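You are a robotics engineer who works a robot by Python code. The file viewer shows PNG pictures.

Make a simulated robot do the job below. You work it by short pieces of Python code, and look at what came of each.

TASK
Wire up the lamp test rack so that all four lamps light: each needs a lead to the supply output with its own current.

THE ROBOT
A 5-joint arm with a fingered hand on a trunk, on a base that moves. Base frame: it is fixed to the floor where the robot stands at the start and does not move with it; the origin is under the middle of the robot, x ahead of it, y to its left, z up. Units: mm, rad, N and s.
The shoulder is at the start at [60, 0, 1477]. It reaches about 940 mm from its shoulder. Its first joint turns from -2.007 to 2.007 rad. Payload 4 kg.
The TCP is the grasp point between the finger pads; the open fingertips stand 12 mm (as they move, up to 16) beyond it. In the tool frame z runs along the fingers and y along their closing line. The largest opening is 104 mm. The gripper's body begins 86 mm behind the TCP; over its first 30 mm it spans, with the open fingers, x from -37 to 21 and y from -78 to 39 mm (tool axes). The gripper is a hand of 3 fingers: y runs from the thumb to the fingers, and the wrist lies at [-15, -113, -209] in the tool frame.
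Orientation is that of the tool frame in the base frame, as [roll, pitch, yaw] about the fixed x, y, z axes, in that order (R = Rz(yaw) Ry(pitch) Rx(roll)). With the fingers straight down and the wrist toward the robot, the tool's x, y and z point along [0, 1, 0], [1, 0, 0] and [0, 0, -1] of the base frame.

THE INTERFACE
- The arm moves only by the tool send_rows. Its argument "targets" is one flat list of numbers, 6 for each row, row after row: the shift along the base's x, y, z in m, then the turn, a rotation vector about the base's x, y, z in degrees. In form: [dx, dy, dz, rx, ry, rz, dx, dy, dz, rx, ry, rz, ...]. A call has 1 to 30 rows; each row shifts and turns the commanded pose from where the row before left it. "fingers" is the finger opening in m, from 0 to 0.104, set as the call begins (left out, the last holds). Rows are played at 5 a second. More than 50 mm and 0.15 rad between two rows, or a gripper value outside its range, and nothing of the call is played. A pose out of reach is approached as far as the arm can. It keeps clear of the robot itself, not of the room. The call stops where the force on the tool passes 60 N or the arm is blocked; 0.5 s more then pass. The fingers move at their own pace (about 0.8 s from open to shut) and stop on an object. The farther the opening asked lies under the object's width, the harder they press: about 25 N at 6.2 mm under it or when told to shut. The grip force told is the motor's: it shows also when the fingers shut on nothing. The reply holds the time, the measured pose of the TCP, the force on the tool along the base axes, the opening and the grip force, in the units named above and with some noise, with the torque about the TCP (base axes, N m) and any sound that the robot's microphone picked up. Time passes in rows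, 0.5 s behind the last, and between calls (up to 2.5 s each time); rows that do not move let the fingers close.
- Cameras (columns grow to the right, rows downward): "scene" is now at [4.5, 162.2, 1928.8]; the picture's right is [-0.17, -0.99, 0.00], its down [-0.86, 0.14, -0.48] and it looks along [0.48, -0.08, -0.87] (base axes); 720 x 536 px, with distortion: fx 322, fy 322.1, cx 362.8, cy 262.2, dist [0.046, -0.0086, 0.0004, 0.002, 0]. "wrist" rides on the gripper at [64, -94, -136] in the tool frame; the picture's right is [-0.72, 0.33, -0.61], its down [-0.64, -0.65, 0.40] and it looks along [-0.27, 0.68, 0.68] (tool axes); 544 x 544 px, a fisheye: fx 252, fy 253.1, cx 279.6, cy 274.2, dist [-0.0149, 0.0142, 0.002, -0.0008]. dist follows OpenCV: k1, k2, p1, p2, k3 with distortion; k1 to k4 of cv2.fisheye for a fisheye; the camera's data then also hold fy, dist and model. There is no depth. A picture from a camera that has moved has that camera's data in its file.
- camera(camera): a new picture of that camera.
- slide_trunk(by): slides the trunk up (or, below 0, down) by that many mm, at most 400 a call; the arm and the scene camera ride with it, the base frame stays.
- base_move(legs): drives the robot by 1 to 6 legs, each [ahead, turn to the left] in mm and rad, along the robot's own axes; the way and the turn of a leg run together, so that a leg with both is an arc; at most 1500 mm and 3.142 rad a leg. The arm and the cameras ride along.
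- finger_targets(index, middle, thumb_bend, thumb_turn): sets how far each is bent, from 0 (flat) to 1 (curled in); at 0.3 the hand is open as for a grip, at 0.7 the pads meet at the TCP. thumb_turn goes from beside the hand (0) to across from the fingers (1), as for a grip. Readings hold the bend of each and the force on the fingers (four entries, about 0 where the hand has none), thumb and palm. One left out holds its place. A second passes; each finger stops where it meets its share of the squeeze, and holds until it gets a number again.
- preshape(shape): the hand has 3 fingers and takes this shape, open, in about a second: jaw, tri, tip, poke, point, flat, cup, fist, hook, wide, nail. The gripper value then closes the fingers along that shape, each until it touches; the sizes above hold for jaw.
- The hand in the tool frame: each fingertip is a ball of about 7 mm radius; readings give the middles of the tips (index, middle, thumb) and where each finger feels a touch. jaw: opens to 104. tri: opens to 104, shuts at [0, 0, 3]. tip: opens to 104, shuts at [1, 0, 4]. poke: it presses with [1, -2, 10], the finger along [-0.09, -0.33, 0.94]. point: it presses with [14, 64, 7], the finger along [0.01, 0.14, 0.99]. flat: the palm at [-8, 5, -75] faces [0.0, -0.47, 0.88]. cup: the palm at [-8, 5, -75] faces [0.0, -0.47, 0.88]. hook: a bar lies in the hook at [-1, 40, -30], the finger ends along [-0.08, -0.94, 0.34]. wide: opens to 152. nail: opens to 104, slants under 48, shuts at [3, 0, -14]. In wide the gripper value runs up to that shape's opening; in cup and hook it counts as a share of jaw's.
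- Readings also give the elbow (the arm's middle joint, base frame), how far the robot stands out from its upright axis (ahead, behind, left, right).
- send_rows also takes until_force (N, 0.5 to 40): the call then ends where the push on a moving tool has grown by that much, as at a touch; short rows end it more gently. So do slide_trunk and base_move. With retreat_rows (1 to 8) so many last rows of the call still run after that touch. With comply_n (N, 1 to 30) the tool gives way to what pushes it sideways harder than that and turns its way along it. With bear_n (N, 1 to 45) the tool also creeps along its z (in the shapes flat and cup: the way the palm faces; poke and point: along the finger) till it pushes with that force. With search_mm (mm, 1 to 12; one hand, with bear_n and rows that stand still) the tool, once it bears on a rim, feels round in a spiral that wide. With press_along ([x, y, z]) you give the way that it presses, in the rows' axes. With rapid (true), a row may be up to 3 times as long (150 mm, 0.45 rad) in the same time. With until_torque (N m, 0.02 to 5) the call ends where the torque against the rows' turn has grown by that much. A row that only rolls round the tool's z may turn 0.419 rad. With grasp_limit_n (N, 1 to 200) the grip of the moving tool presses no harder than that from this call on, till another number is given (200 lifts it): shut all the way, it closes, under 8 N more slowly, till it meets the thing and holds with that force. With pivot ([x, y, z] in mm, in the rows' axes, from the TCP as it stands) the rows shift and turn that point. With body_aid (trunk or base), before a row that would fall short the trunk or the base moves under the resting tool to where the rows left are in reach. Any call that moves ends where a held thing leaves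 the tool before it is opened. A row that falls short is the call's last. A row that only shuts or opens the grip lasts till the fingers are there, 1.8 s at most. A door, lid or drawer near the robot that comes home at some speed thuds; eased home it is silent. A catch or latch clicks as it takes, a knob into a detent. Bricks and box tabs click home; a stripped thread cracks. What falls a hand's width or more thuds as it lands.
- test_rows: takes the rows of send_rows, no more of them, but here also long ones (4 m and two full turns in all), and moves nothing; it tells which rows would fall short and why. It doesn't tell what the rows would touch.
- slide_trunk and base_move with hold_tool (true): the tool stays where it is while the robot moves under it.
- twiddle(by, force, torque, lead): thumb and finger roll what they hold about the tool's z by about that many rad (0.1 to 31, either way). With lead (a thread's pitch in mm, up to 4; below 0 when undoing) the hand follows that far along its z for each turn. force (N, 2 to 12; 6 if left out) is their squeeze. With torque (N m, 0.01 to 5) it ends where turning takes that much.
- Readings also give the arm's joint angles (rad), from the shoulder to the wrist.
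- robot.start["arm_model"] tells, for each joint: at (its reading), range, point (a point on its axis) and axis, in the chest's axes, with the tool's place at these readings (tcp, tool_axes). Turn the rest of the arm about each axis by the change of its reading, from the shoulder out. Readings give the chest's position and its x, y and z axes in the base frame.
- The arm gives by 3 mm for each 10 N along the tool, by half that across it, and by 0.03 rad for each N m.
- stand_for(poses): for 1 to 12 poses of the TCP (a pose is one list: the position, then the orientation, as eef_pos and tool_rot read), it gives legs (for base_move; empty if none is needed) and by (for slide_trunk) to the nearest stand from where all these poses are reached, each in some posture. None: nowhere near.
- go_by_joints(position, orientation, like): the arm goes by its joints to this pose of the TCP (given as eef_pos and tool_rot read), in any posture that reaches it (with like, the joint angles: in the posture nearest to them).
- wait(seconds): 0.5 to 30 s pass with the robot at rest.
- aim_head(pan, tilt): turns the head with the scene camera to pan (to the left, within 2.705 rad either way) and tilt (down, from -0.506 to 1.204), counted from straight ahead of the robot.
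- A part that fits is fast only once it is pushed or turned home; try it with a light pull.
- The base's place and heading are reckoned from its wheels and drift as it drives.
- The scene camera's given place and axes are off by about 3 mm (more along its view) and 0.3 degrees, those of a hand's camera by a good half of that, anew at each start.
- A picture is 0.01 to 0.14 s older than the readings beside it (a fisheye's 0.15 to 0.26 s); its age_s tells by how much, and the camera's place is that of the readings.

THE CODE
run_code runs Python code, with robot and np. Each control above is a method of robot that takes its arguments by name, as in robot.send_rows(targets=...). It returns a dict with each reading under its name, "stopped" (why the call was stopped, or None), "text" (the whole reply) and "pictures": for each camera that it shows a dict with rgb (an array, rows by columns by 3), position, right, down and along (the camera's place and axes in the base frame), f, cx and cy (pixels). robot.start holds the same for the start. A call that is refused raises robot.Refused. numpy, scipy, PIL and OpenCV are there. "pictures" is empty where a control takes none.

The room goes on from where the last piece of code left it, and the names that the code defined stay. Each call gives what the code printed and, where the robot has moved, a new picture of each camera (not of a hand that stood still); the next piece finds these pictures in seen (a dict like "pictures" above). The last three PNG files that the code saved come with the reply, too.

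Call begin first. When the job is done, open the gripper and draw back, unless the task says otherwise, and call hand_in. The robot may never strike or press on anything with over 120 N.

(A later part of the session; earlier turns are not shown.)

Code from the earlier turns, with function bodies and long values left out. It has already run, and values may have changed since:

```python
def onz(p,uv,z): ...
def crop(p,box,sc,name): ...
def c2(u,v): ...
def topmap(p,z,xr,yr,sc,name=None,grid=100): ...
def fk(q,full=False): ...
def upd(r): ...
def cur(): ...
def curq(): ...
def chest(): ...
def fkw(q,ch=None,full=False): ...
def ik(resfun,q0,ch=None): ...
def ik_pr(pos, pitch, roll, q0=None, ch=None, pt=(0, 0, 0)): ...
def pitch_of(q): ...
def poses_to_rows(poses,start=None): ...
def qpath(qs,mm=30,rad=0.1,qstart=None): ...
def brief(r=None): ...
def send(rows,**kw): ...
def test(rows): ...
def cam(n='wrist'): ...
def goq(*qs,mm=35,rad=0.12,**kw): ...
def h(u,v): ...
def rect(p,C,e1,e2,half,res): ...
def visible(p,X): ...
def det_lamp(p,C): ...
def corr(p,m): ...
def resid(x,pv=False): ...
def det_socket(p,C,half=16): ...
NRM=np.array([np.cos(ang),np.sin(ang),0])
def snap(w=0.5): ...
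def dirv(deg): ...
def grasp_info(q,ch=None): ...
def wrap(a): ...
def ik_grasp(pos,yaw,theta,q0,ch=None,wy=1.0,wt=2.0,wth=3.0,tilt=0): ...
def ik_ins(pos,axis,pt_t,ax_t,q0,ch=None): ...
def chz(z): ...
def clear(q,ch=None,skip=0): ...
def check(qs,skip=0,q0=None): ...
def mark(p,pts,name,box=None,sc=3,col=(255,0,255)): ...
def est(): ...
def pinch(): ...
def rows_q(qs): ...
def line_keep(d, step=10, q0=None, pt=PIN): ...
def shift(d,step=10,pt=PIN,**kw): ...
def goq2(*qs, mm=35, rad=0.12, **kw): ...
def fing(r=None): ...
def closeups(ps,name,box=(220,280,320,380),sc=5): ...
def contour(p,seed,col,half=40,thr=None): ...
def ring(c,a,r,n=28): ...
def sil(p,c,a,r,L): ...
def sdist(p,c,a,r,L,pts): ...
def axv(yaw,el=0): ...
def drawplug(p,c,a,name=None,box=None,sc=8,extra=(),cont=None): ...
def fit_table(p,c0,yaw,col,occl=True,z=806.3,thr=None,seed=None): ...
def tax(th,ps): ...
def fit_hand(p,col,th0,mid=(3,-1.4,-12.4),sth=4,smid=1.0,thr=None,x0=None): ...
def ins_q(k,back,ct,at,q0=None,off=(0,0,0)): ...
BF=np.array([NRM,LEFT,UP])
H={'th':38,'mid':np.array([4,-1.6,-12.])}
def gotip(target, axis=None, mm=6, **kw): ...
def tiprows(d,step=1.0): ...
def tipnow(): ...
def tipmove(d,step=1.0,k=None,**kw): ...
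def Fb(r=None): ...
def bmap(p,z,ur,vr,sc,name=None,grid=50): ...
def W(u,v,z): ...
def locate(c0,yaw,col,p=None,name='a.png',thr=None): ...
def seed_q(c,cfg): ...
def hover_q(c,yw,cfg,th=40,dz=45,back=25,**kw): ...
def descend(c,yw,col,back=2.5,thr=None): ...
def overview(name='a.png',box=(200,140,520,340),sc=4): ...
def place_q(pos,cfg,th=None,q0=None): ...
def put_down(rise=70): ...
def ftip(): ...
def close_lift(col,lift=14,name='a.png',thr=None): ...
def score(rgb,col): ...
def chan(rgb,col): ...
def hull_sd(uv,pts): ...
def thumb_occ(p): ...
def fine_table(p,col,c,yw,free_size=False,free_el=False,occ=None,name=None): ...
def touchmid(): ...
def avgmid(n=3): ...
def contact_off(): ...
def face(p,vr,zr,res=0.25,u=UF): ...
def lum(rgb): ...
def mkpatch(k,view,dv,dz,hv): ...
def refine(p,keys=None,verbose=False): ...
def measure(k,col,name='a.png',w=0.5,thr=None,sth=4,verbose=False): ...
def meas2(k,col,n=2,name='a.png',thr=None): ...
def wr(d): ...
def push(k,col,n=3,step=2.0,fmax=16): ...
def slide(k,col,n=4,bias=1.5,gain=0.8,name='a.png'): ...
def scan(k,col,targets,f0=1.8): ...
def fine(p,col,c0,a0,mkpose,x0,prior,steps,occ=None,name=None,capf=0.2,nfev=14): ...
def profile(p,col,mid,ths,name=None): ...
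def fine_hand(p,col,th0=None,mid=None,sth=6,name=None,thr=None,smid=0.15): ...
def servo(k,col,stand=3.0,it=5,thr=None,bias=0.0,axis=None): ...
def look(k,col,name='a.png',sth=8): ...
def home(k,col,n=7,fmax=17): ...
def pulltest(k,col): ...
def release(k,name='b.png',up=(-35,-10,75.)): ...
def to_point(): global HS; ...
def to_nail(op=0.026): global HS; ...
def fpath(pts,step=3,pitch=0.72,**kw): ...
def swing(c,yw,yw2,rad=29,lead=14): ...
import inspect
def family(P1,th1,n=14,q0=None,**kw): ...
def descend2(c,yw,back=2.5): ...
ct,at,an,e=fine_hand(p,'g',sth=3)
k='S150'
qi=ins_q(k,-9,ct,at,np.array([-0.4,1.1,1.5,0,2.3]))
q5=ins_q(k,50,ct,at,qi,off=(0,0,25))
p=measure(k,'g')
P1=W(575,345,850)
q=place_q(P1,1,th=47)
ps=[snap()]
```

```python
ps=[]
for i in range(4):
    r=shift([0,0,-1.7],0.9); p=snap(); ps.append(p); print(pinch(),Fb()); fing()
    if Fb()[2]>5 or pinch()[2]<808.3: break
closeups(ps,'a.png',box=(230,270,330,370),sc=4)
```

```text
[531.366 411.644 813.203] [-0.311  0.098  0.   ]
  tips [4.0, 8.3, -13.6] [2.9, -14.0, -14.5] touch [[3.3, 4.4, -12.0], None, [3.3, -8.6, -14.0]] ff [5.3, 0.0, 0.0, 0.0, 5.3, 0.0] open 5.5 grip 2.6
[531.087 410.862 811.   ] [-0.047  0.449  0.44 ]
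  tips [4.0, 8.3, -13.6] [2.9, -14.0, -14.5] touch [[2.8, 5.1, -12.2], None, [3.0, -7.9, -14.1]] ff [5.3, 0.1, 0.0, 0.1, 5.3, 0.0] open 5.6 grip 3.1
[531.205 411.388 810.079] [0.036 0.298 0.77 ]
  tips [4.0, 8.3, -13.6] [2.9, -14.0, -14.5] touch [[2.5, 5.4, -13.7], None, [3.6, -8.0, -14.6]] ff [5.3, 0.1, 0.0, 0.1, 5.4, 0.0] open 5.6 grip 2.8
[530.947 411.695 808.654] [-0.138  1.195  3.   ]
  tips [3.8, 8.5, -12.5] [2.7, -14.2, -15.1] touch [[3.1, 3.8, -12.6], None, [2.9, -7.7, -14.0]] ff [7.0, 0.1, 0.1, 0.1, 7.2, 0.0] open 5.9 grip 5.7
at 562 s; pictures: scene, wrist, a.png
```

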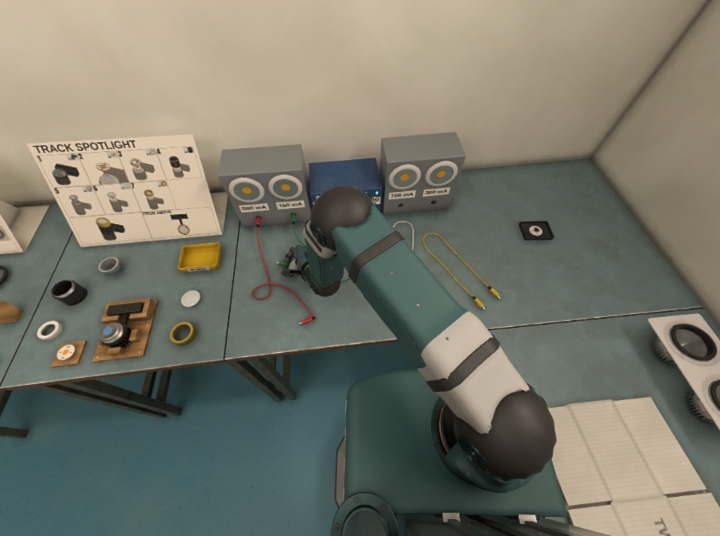

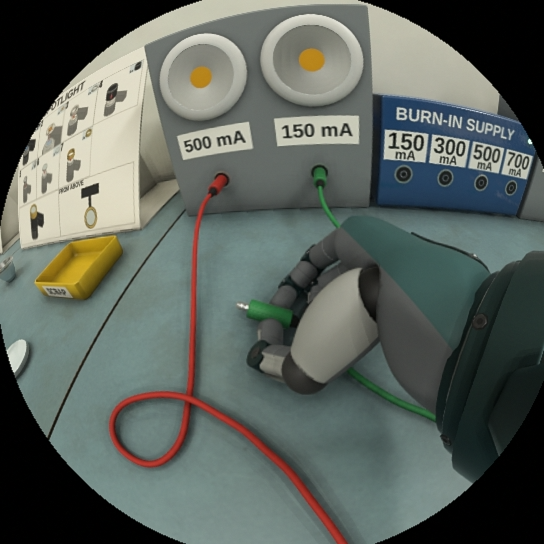

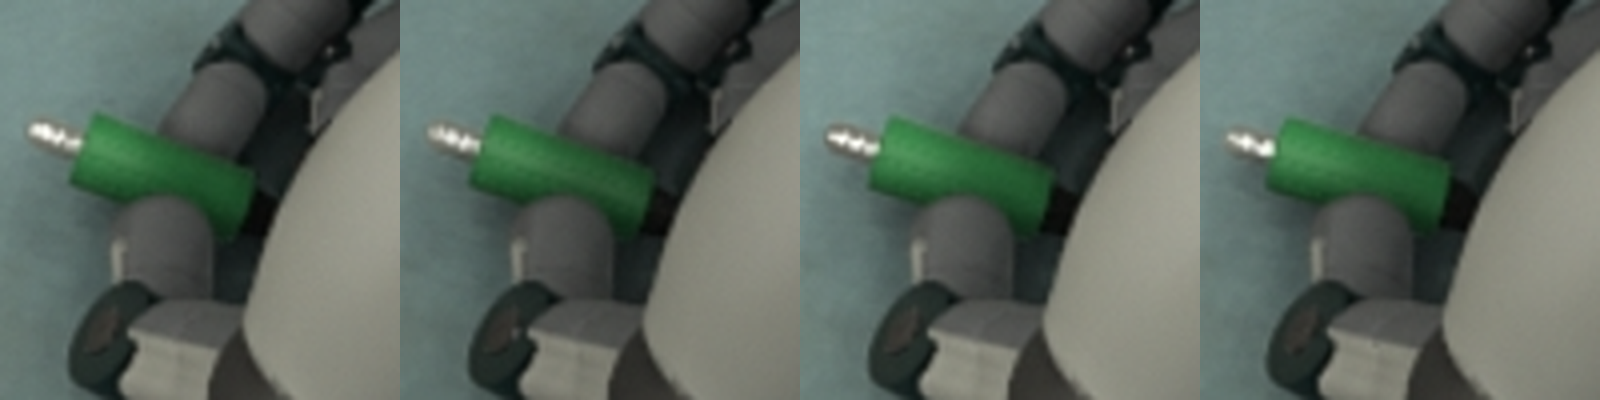

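```python
r=shift([0,0,-1.0],0.5); ps=[snap()]; print(pinch(),Fb()); fing()
r=shift([0,0,2.0],1.0)
for g in (12,22): r=upd(robot.send_rows(targets=[0]*6*4,fingers=0,grasp_limit_n=g))
r=shift([0,0,25],5); brief(); fing(); print(avgmid()); p=snap(); ps.append(p)
closeups(ps,'a.png',box=(230,270,330,370),sc=5)
o=profile(p,'g',H['mid'],range(19,48,3))
```

```text
[530.967 411.568 808.654] [-0.444  0.416  2.74 ]
  tips [4.3, 8.6, -12.4] [2.7, -14.2, -15.1] touch [[2.7, 3.7, -13.2], None, [2.4, -7.8, -13.6]] ff [7.2, 0.1, 0.1, 0.1, 7.4, 0.0] open 6.0 grip 6.5
t 567.6 pos [531.7, 419.6, 821.9] q [-0.667  1.126  1.801 -0.78   1.063] F [0.4, 0.1, -0.4] open 5.3 grip 9.6  
  tips [3.2, 9.2, -12.8] [3.0, -13.4, -14.6] touch [[3.5, 5.1, -13.1], None, [2.9, -8.4, -14.5]] ff [11.6, 0.1, 0.0, 0.1, 11.5, 0.0] open 5.3 grip 9.6
[  2.817  -2.033 -13.967]
 th 19 psi -11.1 scale 1.005 cost 58.7
 th 22 psi -9.1 scale 1.005 cost 50.6
 th 25 psi -6.9 scale 1.006 cost 48.3
 th 28 psi -4.7 scale 1.007 cost 51.9
 th 31 psi -2.6 scale 1.012 cost 66.6
 th 34 psi -0.4 scale 1.018 cost 86.3
 th 37 psi 1.8 scale 1.028 cost 113.7
 th 40 psi 3.8 scale 1.041 cost 145.7
 th 43 psi 5.8 scale 1.061 cost 177.8
 th 46 psi 7.6 scale 1.090 cost 204.9
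at 570 s; pictures: scene, wrist, a.png
```

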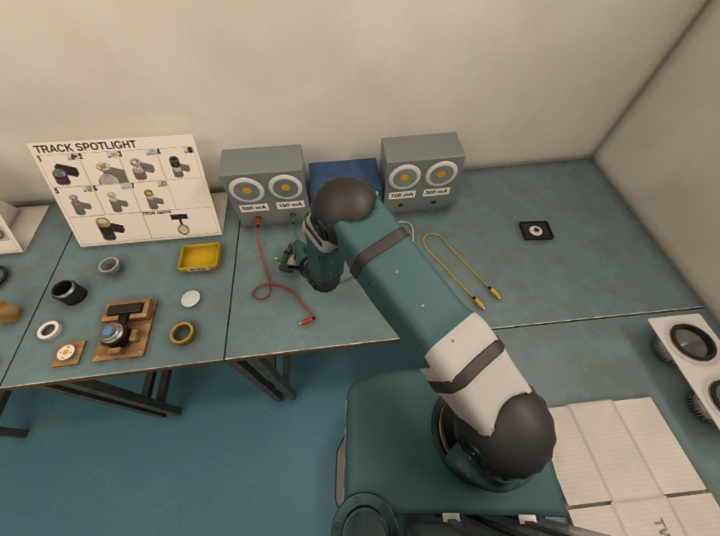

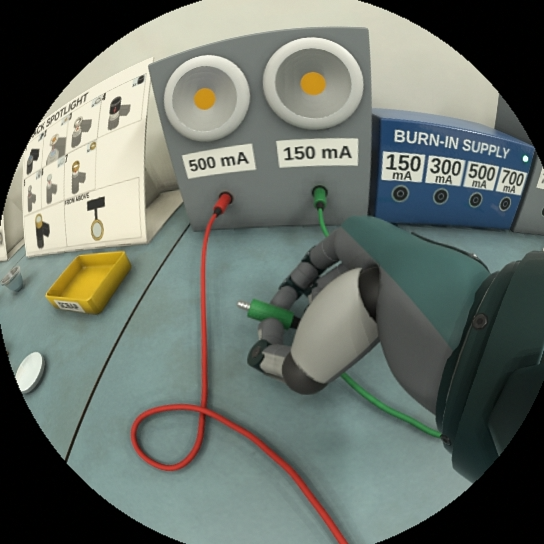

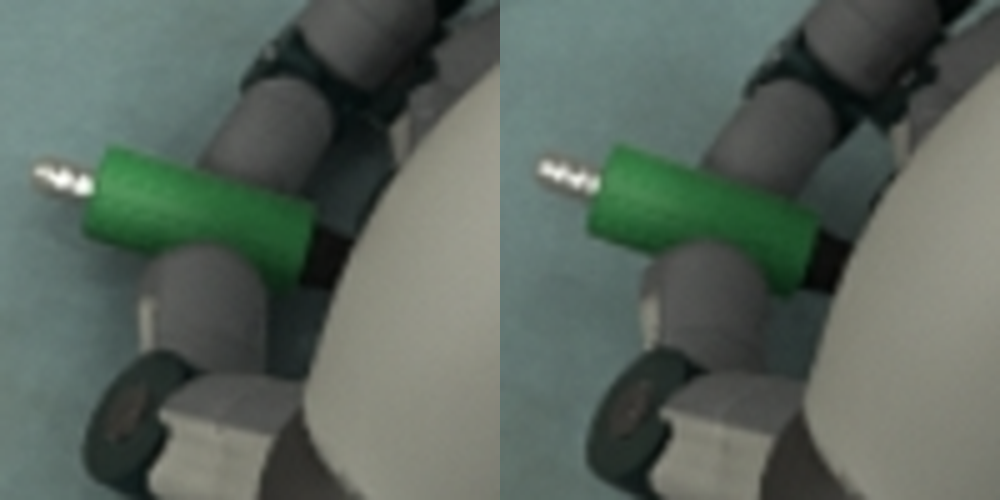

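```python
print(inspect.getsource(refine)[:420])
H['th']=25.5; ct,at,an,e=fine_hand(p,'g',sth=3); H.update(ct=ct,at=at); print(ct,an)
r=shift([0,0,35],12)
q5=ins_q(k,50,ct,at,qi,off=(0,0,20)); check([q5]); goq2(q5,mm=20,rad=0.08); brief()
print(avgmid()); p=measure(k,'g',verbose=True)
ra=BF.T@np.r_[0,-0.32,0.95]; tilt=lambda d:NRM*np.cos(np.radians(d))+ra*np.sin(np.radians(d))
gotip(H['sock']-NRM*18,axis=tilt(3)); p=measure(k,'g',verbose=True); o=profile(p,'g',H['mid'],range(16,38,3))
```

```text
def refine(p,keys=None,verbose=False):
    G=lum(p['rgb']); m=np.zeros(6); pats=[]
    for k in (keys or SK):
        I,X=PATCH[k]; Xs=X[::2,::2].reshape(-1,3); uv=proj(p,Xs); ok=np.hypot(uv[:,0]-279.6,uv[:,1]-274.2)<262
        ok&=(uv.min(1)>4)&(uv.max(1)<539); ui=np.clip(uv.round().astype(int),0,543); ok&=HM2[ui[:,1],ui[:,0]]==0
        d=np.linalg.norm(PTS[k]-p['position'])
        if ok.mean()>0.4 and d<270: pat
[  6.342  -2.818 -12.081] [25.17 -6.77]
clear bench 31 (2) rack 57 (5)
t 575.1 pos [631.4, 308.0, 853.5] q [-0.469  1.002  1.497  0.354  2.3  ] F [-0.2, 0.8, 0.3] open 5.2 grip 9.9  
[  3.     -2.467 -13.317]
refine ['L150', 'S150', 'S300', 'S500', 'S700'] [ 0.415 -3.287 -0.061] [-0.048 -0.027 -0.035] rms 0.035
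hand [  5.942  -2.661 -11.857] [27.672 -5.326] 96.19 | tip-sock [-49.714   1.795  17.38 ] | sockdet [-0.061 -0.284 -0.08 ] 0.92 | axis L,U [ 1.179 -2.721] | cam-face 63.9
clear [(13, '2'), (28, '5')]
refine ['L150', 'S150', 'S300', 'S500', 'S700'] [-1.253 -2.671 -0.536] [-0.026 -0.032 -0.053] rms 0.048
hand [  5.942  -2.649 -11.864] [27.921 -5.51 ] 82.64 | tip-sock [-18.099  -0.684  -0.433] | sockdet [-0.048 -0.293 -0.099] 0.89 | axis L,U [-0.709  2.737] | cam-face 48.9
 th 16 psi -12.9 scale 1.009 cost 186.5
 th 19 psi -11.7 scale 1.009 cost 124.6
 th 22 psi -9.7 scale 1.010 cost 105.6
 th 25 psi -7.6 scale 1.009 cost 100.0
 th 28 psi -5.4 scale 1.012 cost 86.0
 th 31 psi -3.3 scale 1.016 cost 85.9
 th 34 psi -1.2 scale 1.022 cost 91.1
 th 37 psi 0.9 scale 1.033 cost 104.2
at 579 s; pictures: scene, wrist, a.png
```

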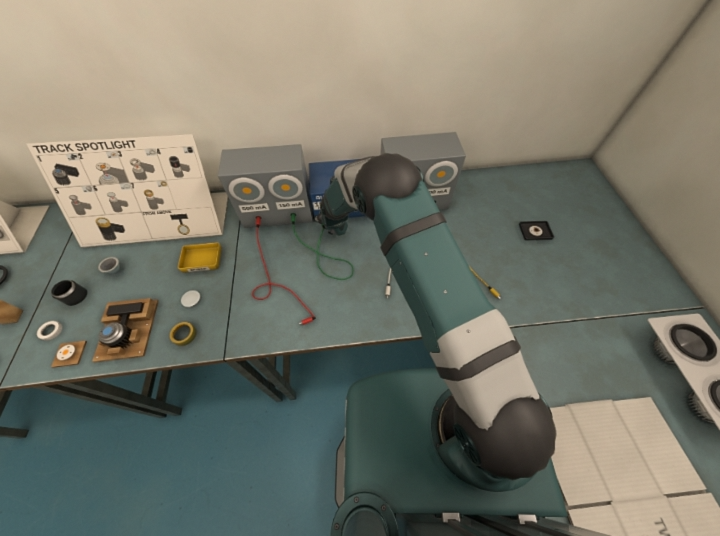

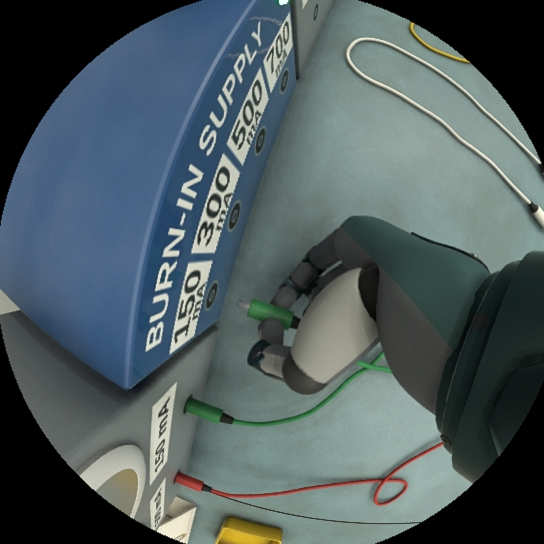

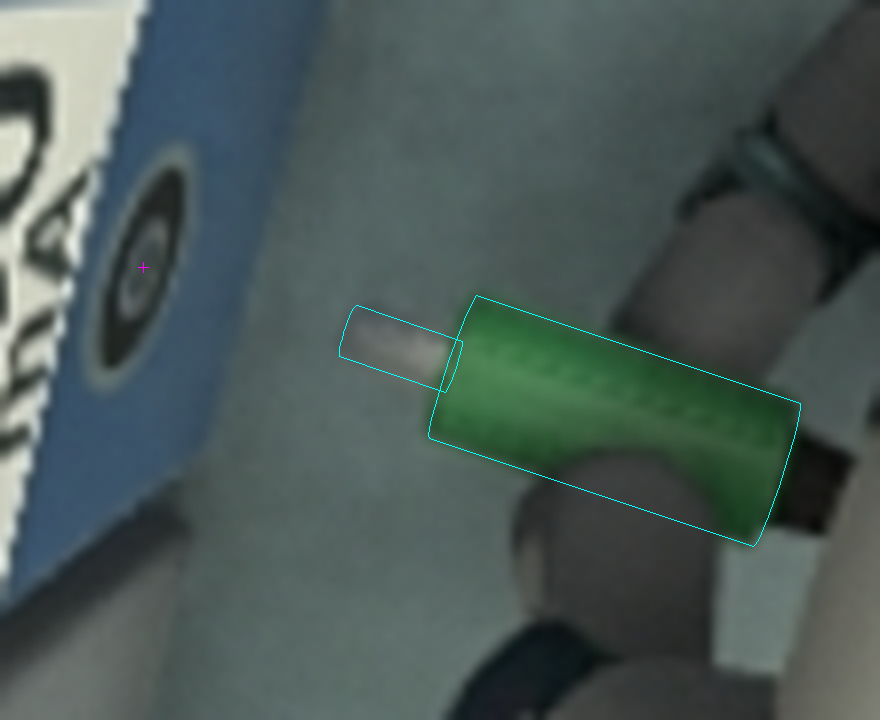

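```python
H['th']=29; ps=[]
ok=servo(k,'g',stand=3.0,axis=tilt(2))
if ok:
    tipmove([7,0,0],0.7,until_force=2); look(k,'g')
```

```text
hand [  5.851  -2.655 -11.854] [28.18 -4.99] 88.74 | tip-sock [-18.183  -0.714  -0.606] | sockdet [-0.048 -0.293 -0.099] 0.89 | axis L,U [-0.846  2.175] | cam-face 49.0
hand [  5.769  -2.574 -11.85 ] [29.351 -4.447] 89.71 | tip-sock [-18.24   -0.749  -1.252] | sockdet [-0.067 -0.061 -0.038] 0.89 | axis L,U [-0.301  1.007] | cam-face 49.0
   w -0.96 ray 0.70 ang 0.3 scale 1.015
clear [(14, '2'), (15, '5')]
hand [  5.834  -2.653 -11.814] [28.875 -4.69 ] 92.81 | tip-sock [-2.5    0.275  0.828] | sockdet [-0.095 -0.122 -0.054] 0.84 | axis L,U [-0.548  1.548] | cam-face 33.5
hand [  5.891  -2.639 -11.856] [28.247 -5.03 ] 97.37 | tip-sock [-2.598  0.347  1.195] | sockdet [-0.082 -0.355 -0.114] 0.84 | axis L,U [-0.806  2.205] | cam-face 33.6
   w 0.57 ray -0.89 ang 0.0 scale 1.016
clear [(13, '2'), (15, '5')]
hand [  5.833  -2.621 -11.835] [28.727 -4.858] 81.13 | tip-sock [-3.533 -0.116 -0.696] | sockdet [-0.098 -0.124 -0.056] 0.88 | axis L,U [-0.552  1.758] | cam-face 34.5
hand [  5.856  -2.668 -11.824] [28.48  -4.983] 88.38 | tip-sock [-3.113  0.344 -0.469] | sockdet [-0.084 -0.356 -0.117] 0.88 | axis L,U [-0.658  2.013] | cam-face 34.1
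   w -0.04 ray 0.59 ang 0.0 scale 1.015
aligned
moved; F(N,L,U) [-1.617 -1.719 -4.1  ] tip [ 0.434 -1.233 -2.92 ] open 5.3 grip 13.1 stopped in row 9: the force on the tool changed by as much as was asked; the commanded pose now lies on the row's line, as far along as the tool got []
  look: tip [ 1.239 -0.952  3.335] ctr [-21.109  -0.548  -1.287] axis [-1.  11.7] hand [  6.6  -3.  -12. ] [ 21.8 -12.2] F [-0.926 -0.161 -0.96 ] cam 29.6
at 587 s; pictures: scene, wrist, a.png
```

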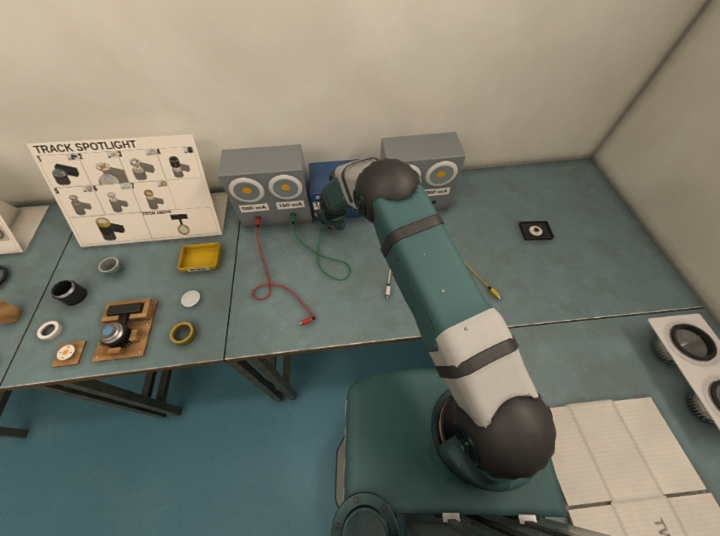

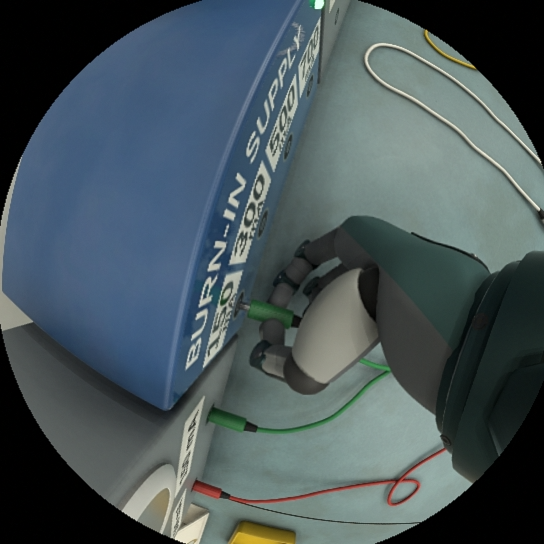

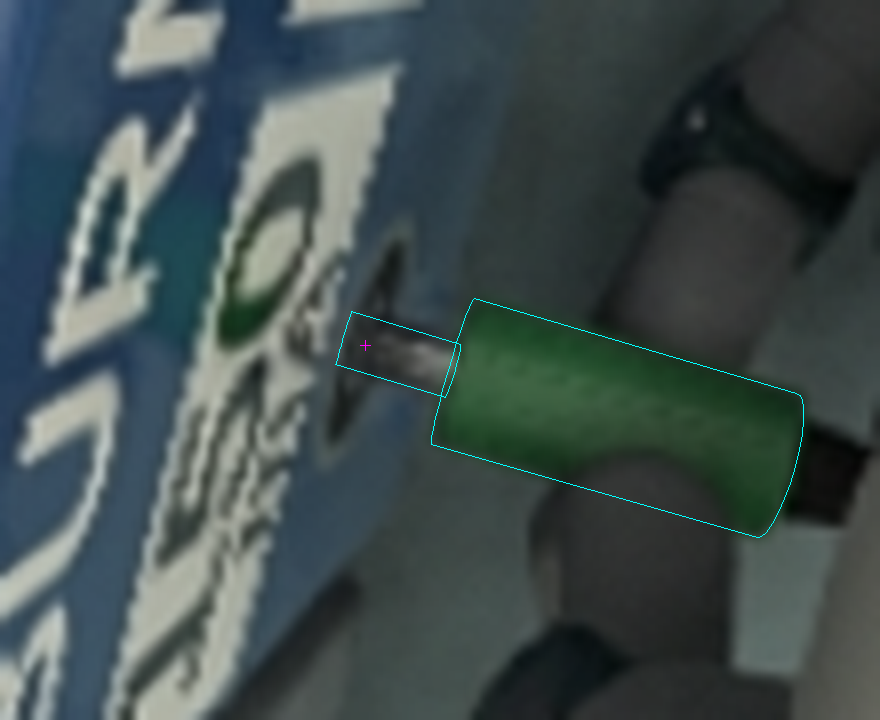

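```python
fing(); print(avgmid()); p=look(k,'g'); o=profile(p,'g',H['mid'],range(16,42,3)); print(Fb())
```

```text
tips [4.7, 7.9, -13.1] [2.4, -12.6, -15.5] touch [[3.7, 4.1, -12.5], None, [2.8, -9.1, -14.4]] ff [11.9, 0.0, 0.0, 0.0, 11.1, 0.1] open 4.9 grip 11.0
[  3.067  -1.883 -13.5  ]
  look: tip [ 0.979 -1.111  3.617] ctr [-21.3    -0.029  -1.224] axis [-2.7 12.2] hand [  6.1  -3.2 -12. ] [ 20.2 -11.3] F [0.441 0.733 0.78 ] cam 29.7
 th 16 psi -13.5 scale 1.014 cost 203.6
 th 19 psi -12.1 scale 1.017 cost 141.0
 th 22 psi -10.1 scale 1.019 cost 136.5
 th 25 psi -7.9 scale 1.020 cost 146.6
 th 28 psi -5.8 scale 1.021 cost 148.9
 th 31 psi -3.7 scale 1.024 cost 157.9
 th 34 psi -1.6 scale 1.030 cost 169.8
 th 37 psi 0.4 scale 1.037 cost 183.6
 th 40 psi 2.5 scale 1.050 cost 200.0
[0.441 0.733 0.78 ]
at 589 s; pictures: scene, wrist, a.png
```

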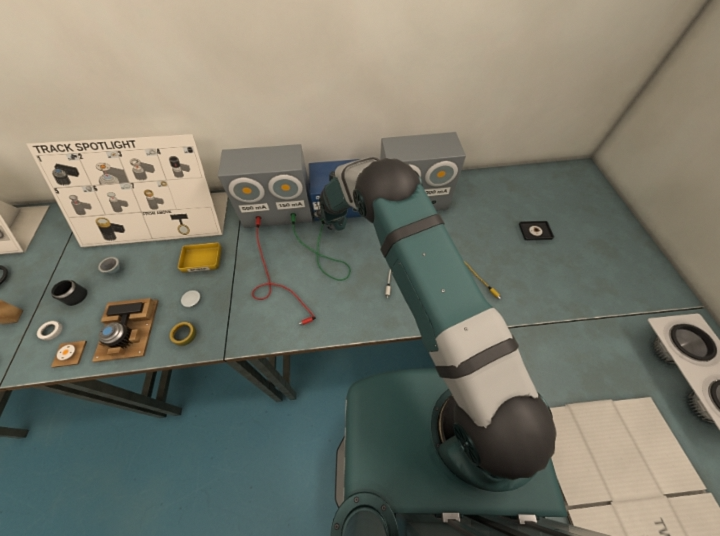

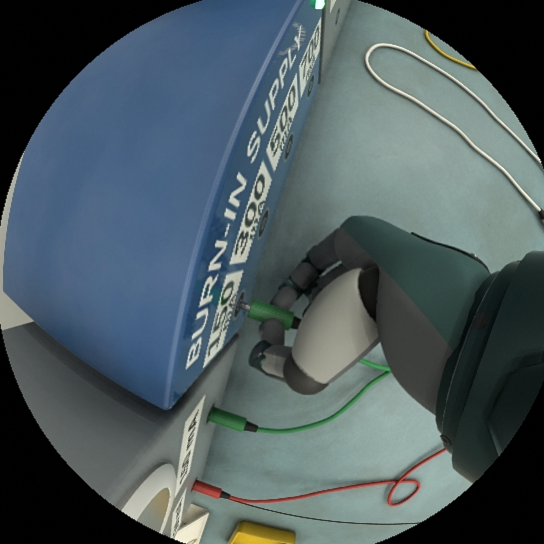

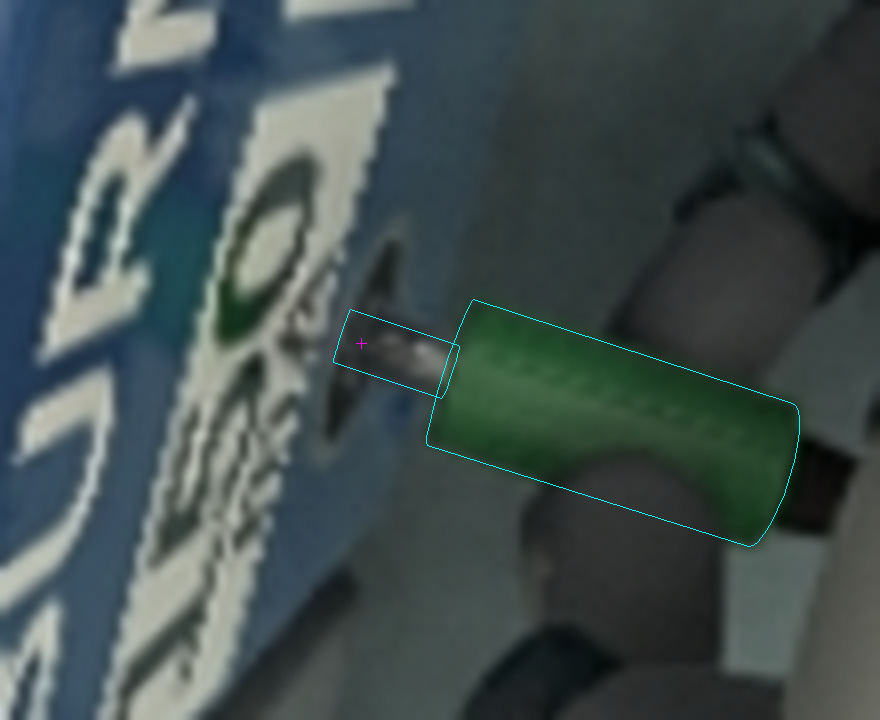

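```python
tipmove([3,0,0],0.6,until_force=3); p=look(k,'g'); fing()
```

```text
moved; F(N,L,U) [-2.18  -0.544 -0.4  ] tip [ 1.716  0.172 -0.028] open 5.0 grip 15.9 stopped in row 5: the force on the tool changed by as much as was asked; the commanded pose now lies on the row's line, as far along as the tool got []
  look: tip [ 1.91  -0.586  2.06 ] ctr [-20.728  -0.667  -0.859] axis [0.2 7.3] hand [  6.3  -2.8 -11.8] [25.7 -9.6] F [-1.681  0.262 -0.34 ] cam 29.3
  tips [5.1, 9.7, -13.9] [3.5, -12.7, -15.1] touch [[5.3, 3.8, -12.8], None, [2.5, -7.7, -13.5]] ff [11.0, 0.0, 0.0, 0.0, 10.5, 0.0] open 5.2 grip 14.3
at 591 s; pictures: scene, wrist, a.png
```

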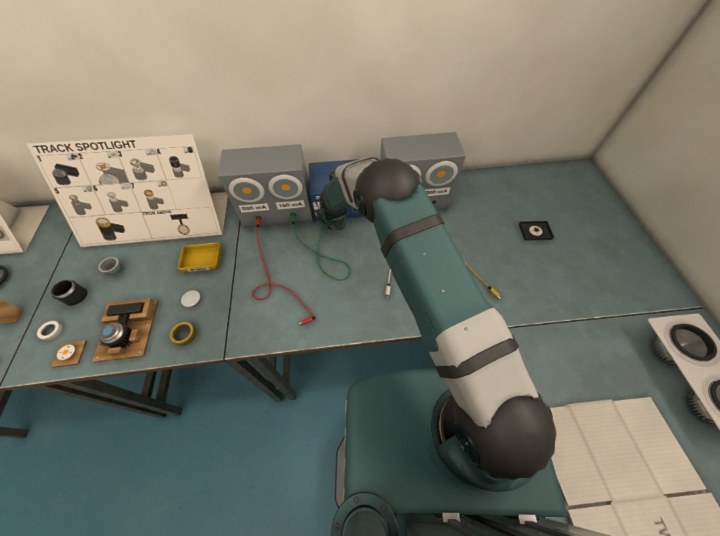

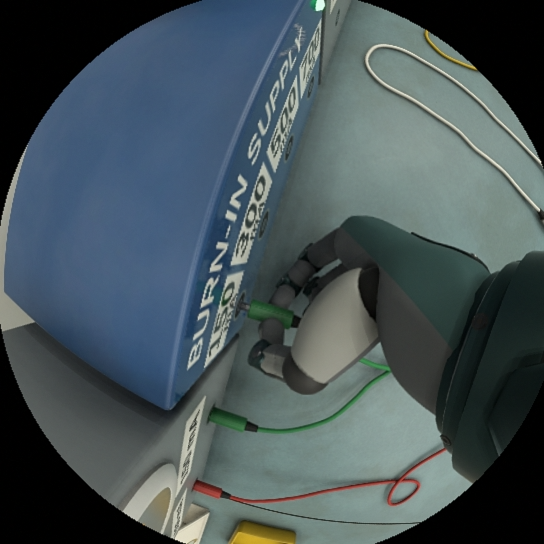

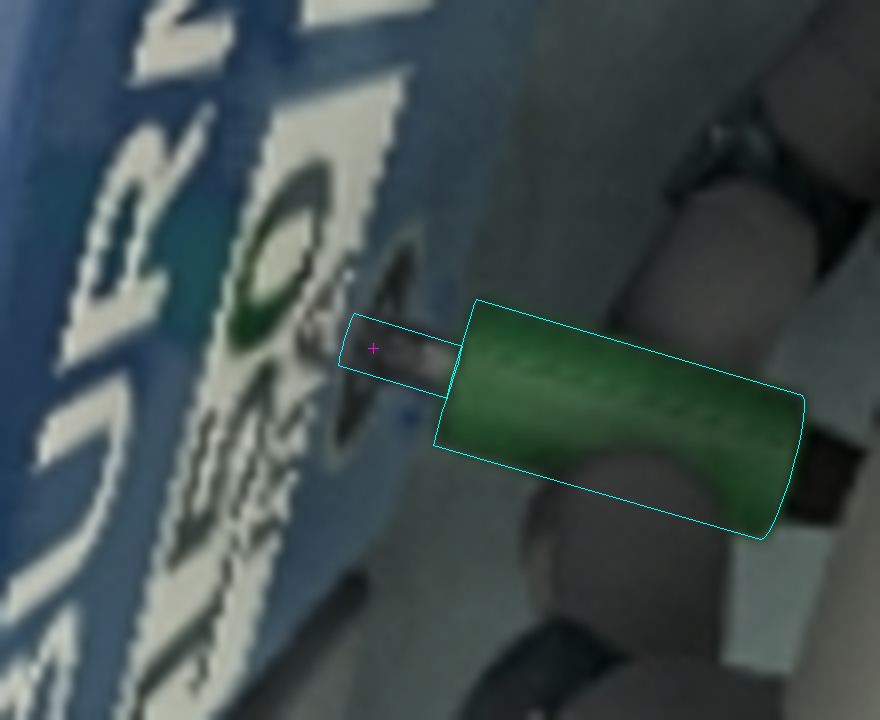

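```python
print(home(k,'g')); fing()
```

```text
moved; F(N,L,U) [-3.829 -0.849 -0.4  ] tip [2.553 0.546 0.374] open 5.3 grip 19.2  []
  look: tip [ 2.369 -0.076  0.349] ctr [-20.431  -0.088  -0.727] axis [0.  2.7] hand [  5.5  -2.1 -12.2] [28.6 -5.9] F [-3.322  0.601  0.28 ] cam 28.2
moved; F(N,L,U) [-4.73   0.871  0.6  ] tip [4.525 1.389 1.042] open 5.1 grip 22.4  []
  look: tip [ 2.788  0.183 -1.288] ctr [-20.028  -0.176  -0.767] axis [ 0.9 -1.3] hand [  4.8  -1.9 -12.5] [31.9 -3.4] F [-5.557  0.607  0.34 ] cam 27.0
moved; F(N,L,U) [-7.085  0.549  0.4  ] tip [5.663 1.246 0.12 ] open 5.1 grip 22.4  []
  look: tip [ 3.393  0.661 -2.69 ] ctr [-19.368  -0.335  -1.302] axis [ 2.5 -3.5] hand [  4.2  -2.  -12.7] [34.6 -2.7] F [-6.85   0.581  0.31 ] cam 25.8
moved; F(N,L,U) [-12.351   1.988   1.4  ] tip [ 7.841  0.927 -1.061] open 5.1 grip 22.3  []
  look: tip [ 4.775  0.247 -1.426] ctr [-18.017  -0.972  -1.46 ] axis [3.1 0.1] hand [  3.7  -2.1 -13. ] [32.7 -5.8] F [-12.518   1.524   0.89 ] cam 24.1
moved; F(N,L,U) [-9.734  1.976 -0.5  ] tip [10.189  0.307 -1.004] open 5.5 grip 22.0  ['heard: snap']
  look: tip [ 8.835 -0.581  2.357] ctr [-13.769  -0.541  -0.816] axis [-0.1  8. ] hand [  4.9  -2.1 -12.7] [25.1 -9.9] F [-9.217  2.165 -0.66 ] cam 20.7
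['heard: snap']
  tips [4.3, 7.7, -14.1] [1.7, -12.7, -14.4] touch [[4.7, 5.3, -13.8], None, [4.5, -7.6, -14.2]] ff [21.1, 0.1, 0.1, 0.0, 23.8, 0.0] open 5.3 grip 22.0
at 599 s; pictures: scene, wrist, a.png
```

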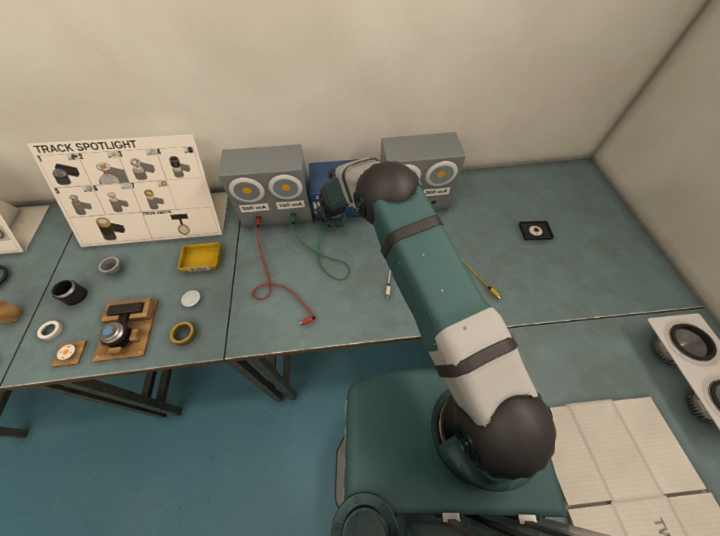

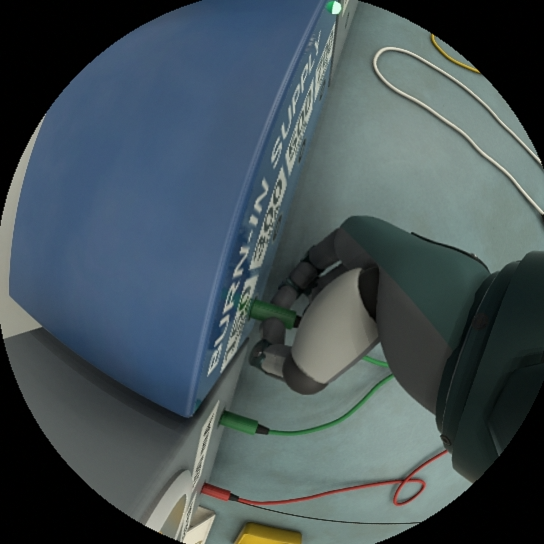

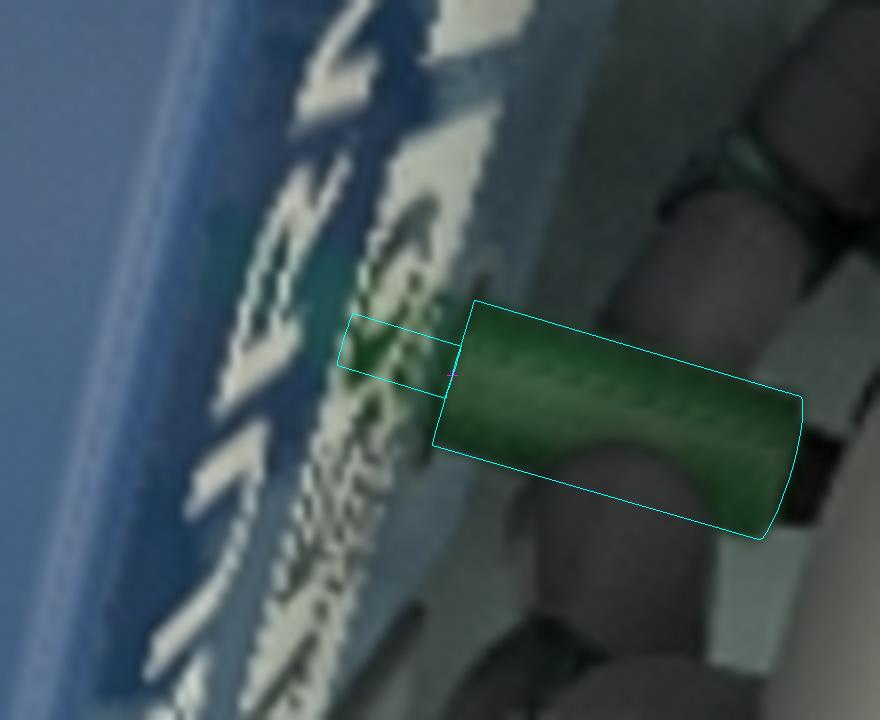

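```python
pulltest(k,'g'); release(k); s_=overview('c.png',box=(200,130,480,260),sc=4)
```

```text
pull [ 2.448 -0.415  0.96 ]
  look: tip [ 8.948 -0.899  2.706] ctr [-13.59    0.727  -0.516] axis [-4.1  8.1] hand [  7.   -2.1 -12.2] [21.9 -7.2] F [ 2.076 -0.239  1.42 ] cam 22.9
rest [-2.46   2.743  2.02 ]
  tips [2.9, 18.7, -13.7] [3.2, -19.1, -15.5] touch [None, [-12.3, 2.0, -23.6], None] ff [0.0, 2.4, 0.0, 0.1, 0.1, 0.0] open 21.8 grip 0.0
t 610.4 pos [673.0, 287.2, 859.1] q [-0.414  1.028  1.459  0.264  2.285] F [0.0, 0.6, 0.2] open 21.7 grip 0.0  
t 614.2 pos [643.1, 275.1, 935.6] q [-0.415  0.792  1.662  0.295  2.286] F [0.4, -0.4, -0.5] open 21.7 grip 0.0
at 615 s; pictures: scene, wrist, a.png, b.png, c.png
```

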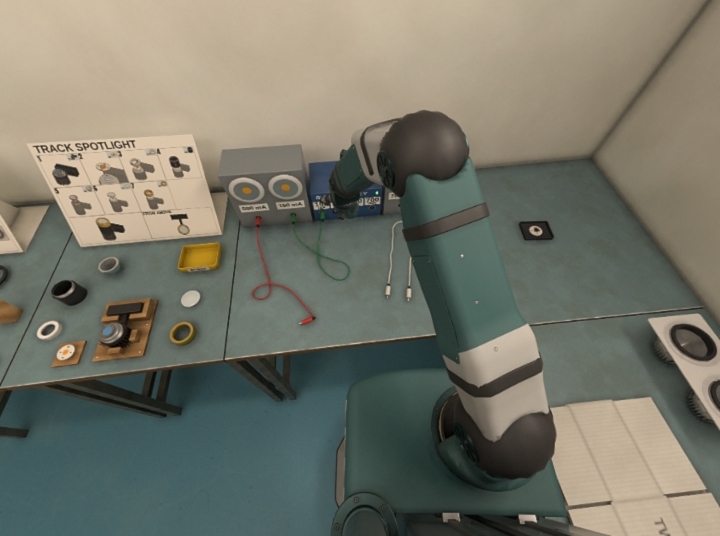

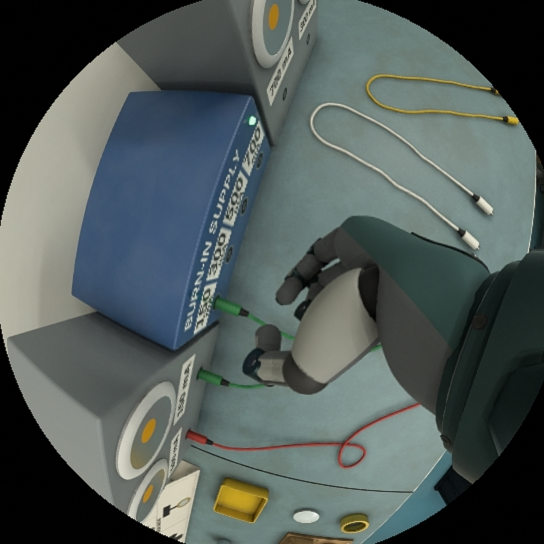

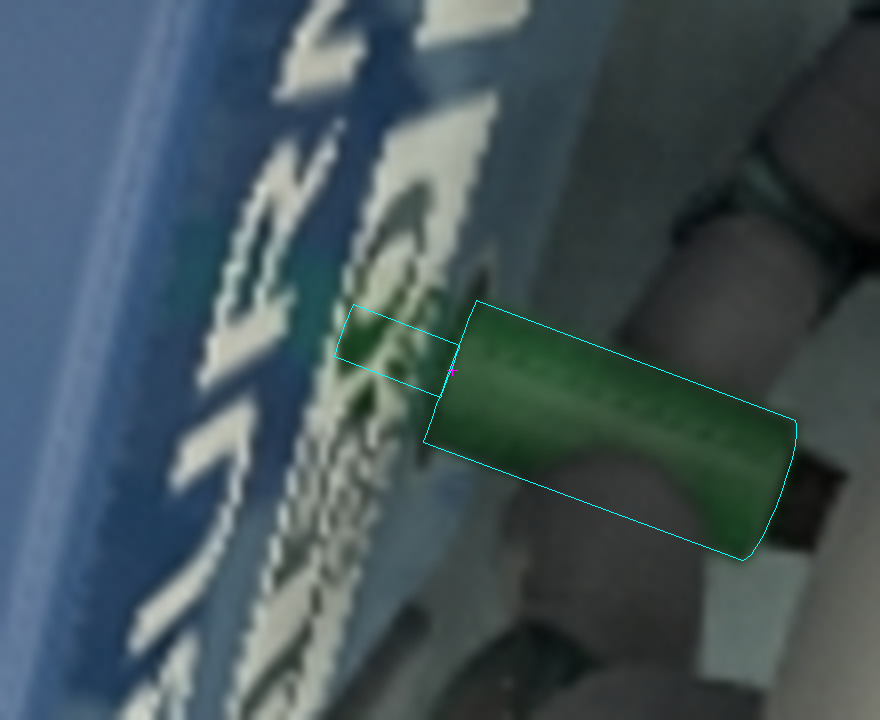

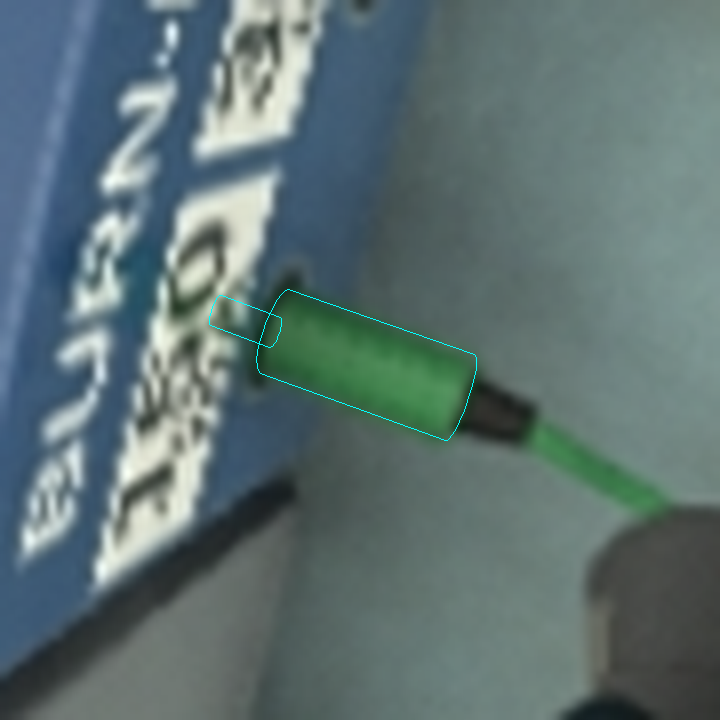

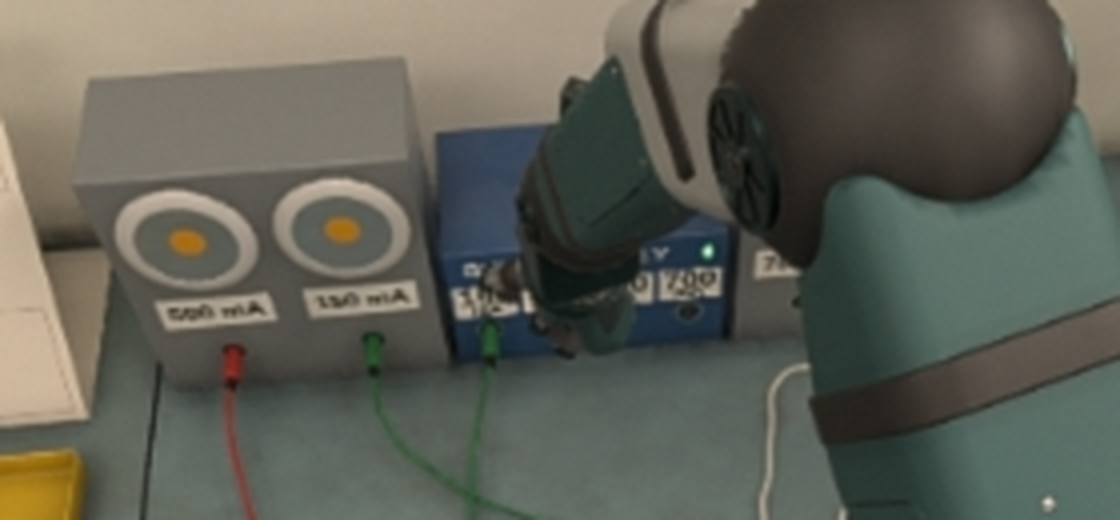

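```python
upd(robot.send_rows(targets=[0]*12,fingers=0.026))
q=place_q(W(590,300,900),1,th=45); check([q]); goq2(q,mm=25,rad=0.1); brief()
upd(robot.wait(seconds=3)); p=snap(); crop(p,(160,20,544,280),3,'a.png'); s_=overview('c.png',box=(200,130,480,260),sc=4)
```

```text
place q [-0.592  0.918  1.942 -0.689  1.029] {'yaw': 80.7, 'theta': 45.0, 'ytilt': -0.0}
clear bench 88 (5) rack 64 (0)
t 619.2 pos [552.3, 377.9, 889.1] q [-0.593  0.916  1.943 -0.688  1.025] F [-1.4, 0.6, -0.1] open 26.0 grip 0.0
at 623 s; pictures: scene, wrist, a.png, c.png
```

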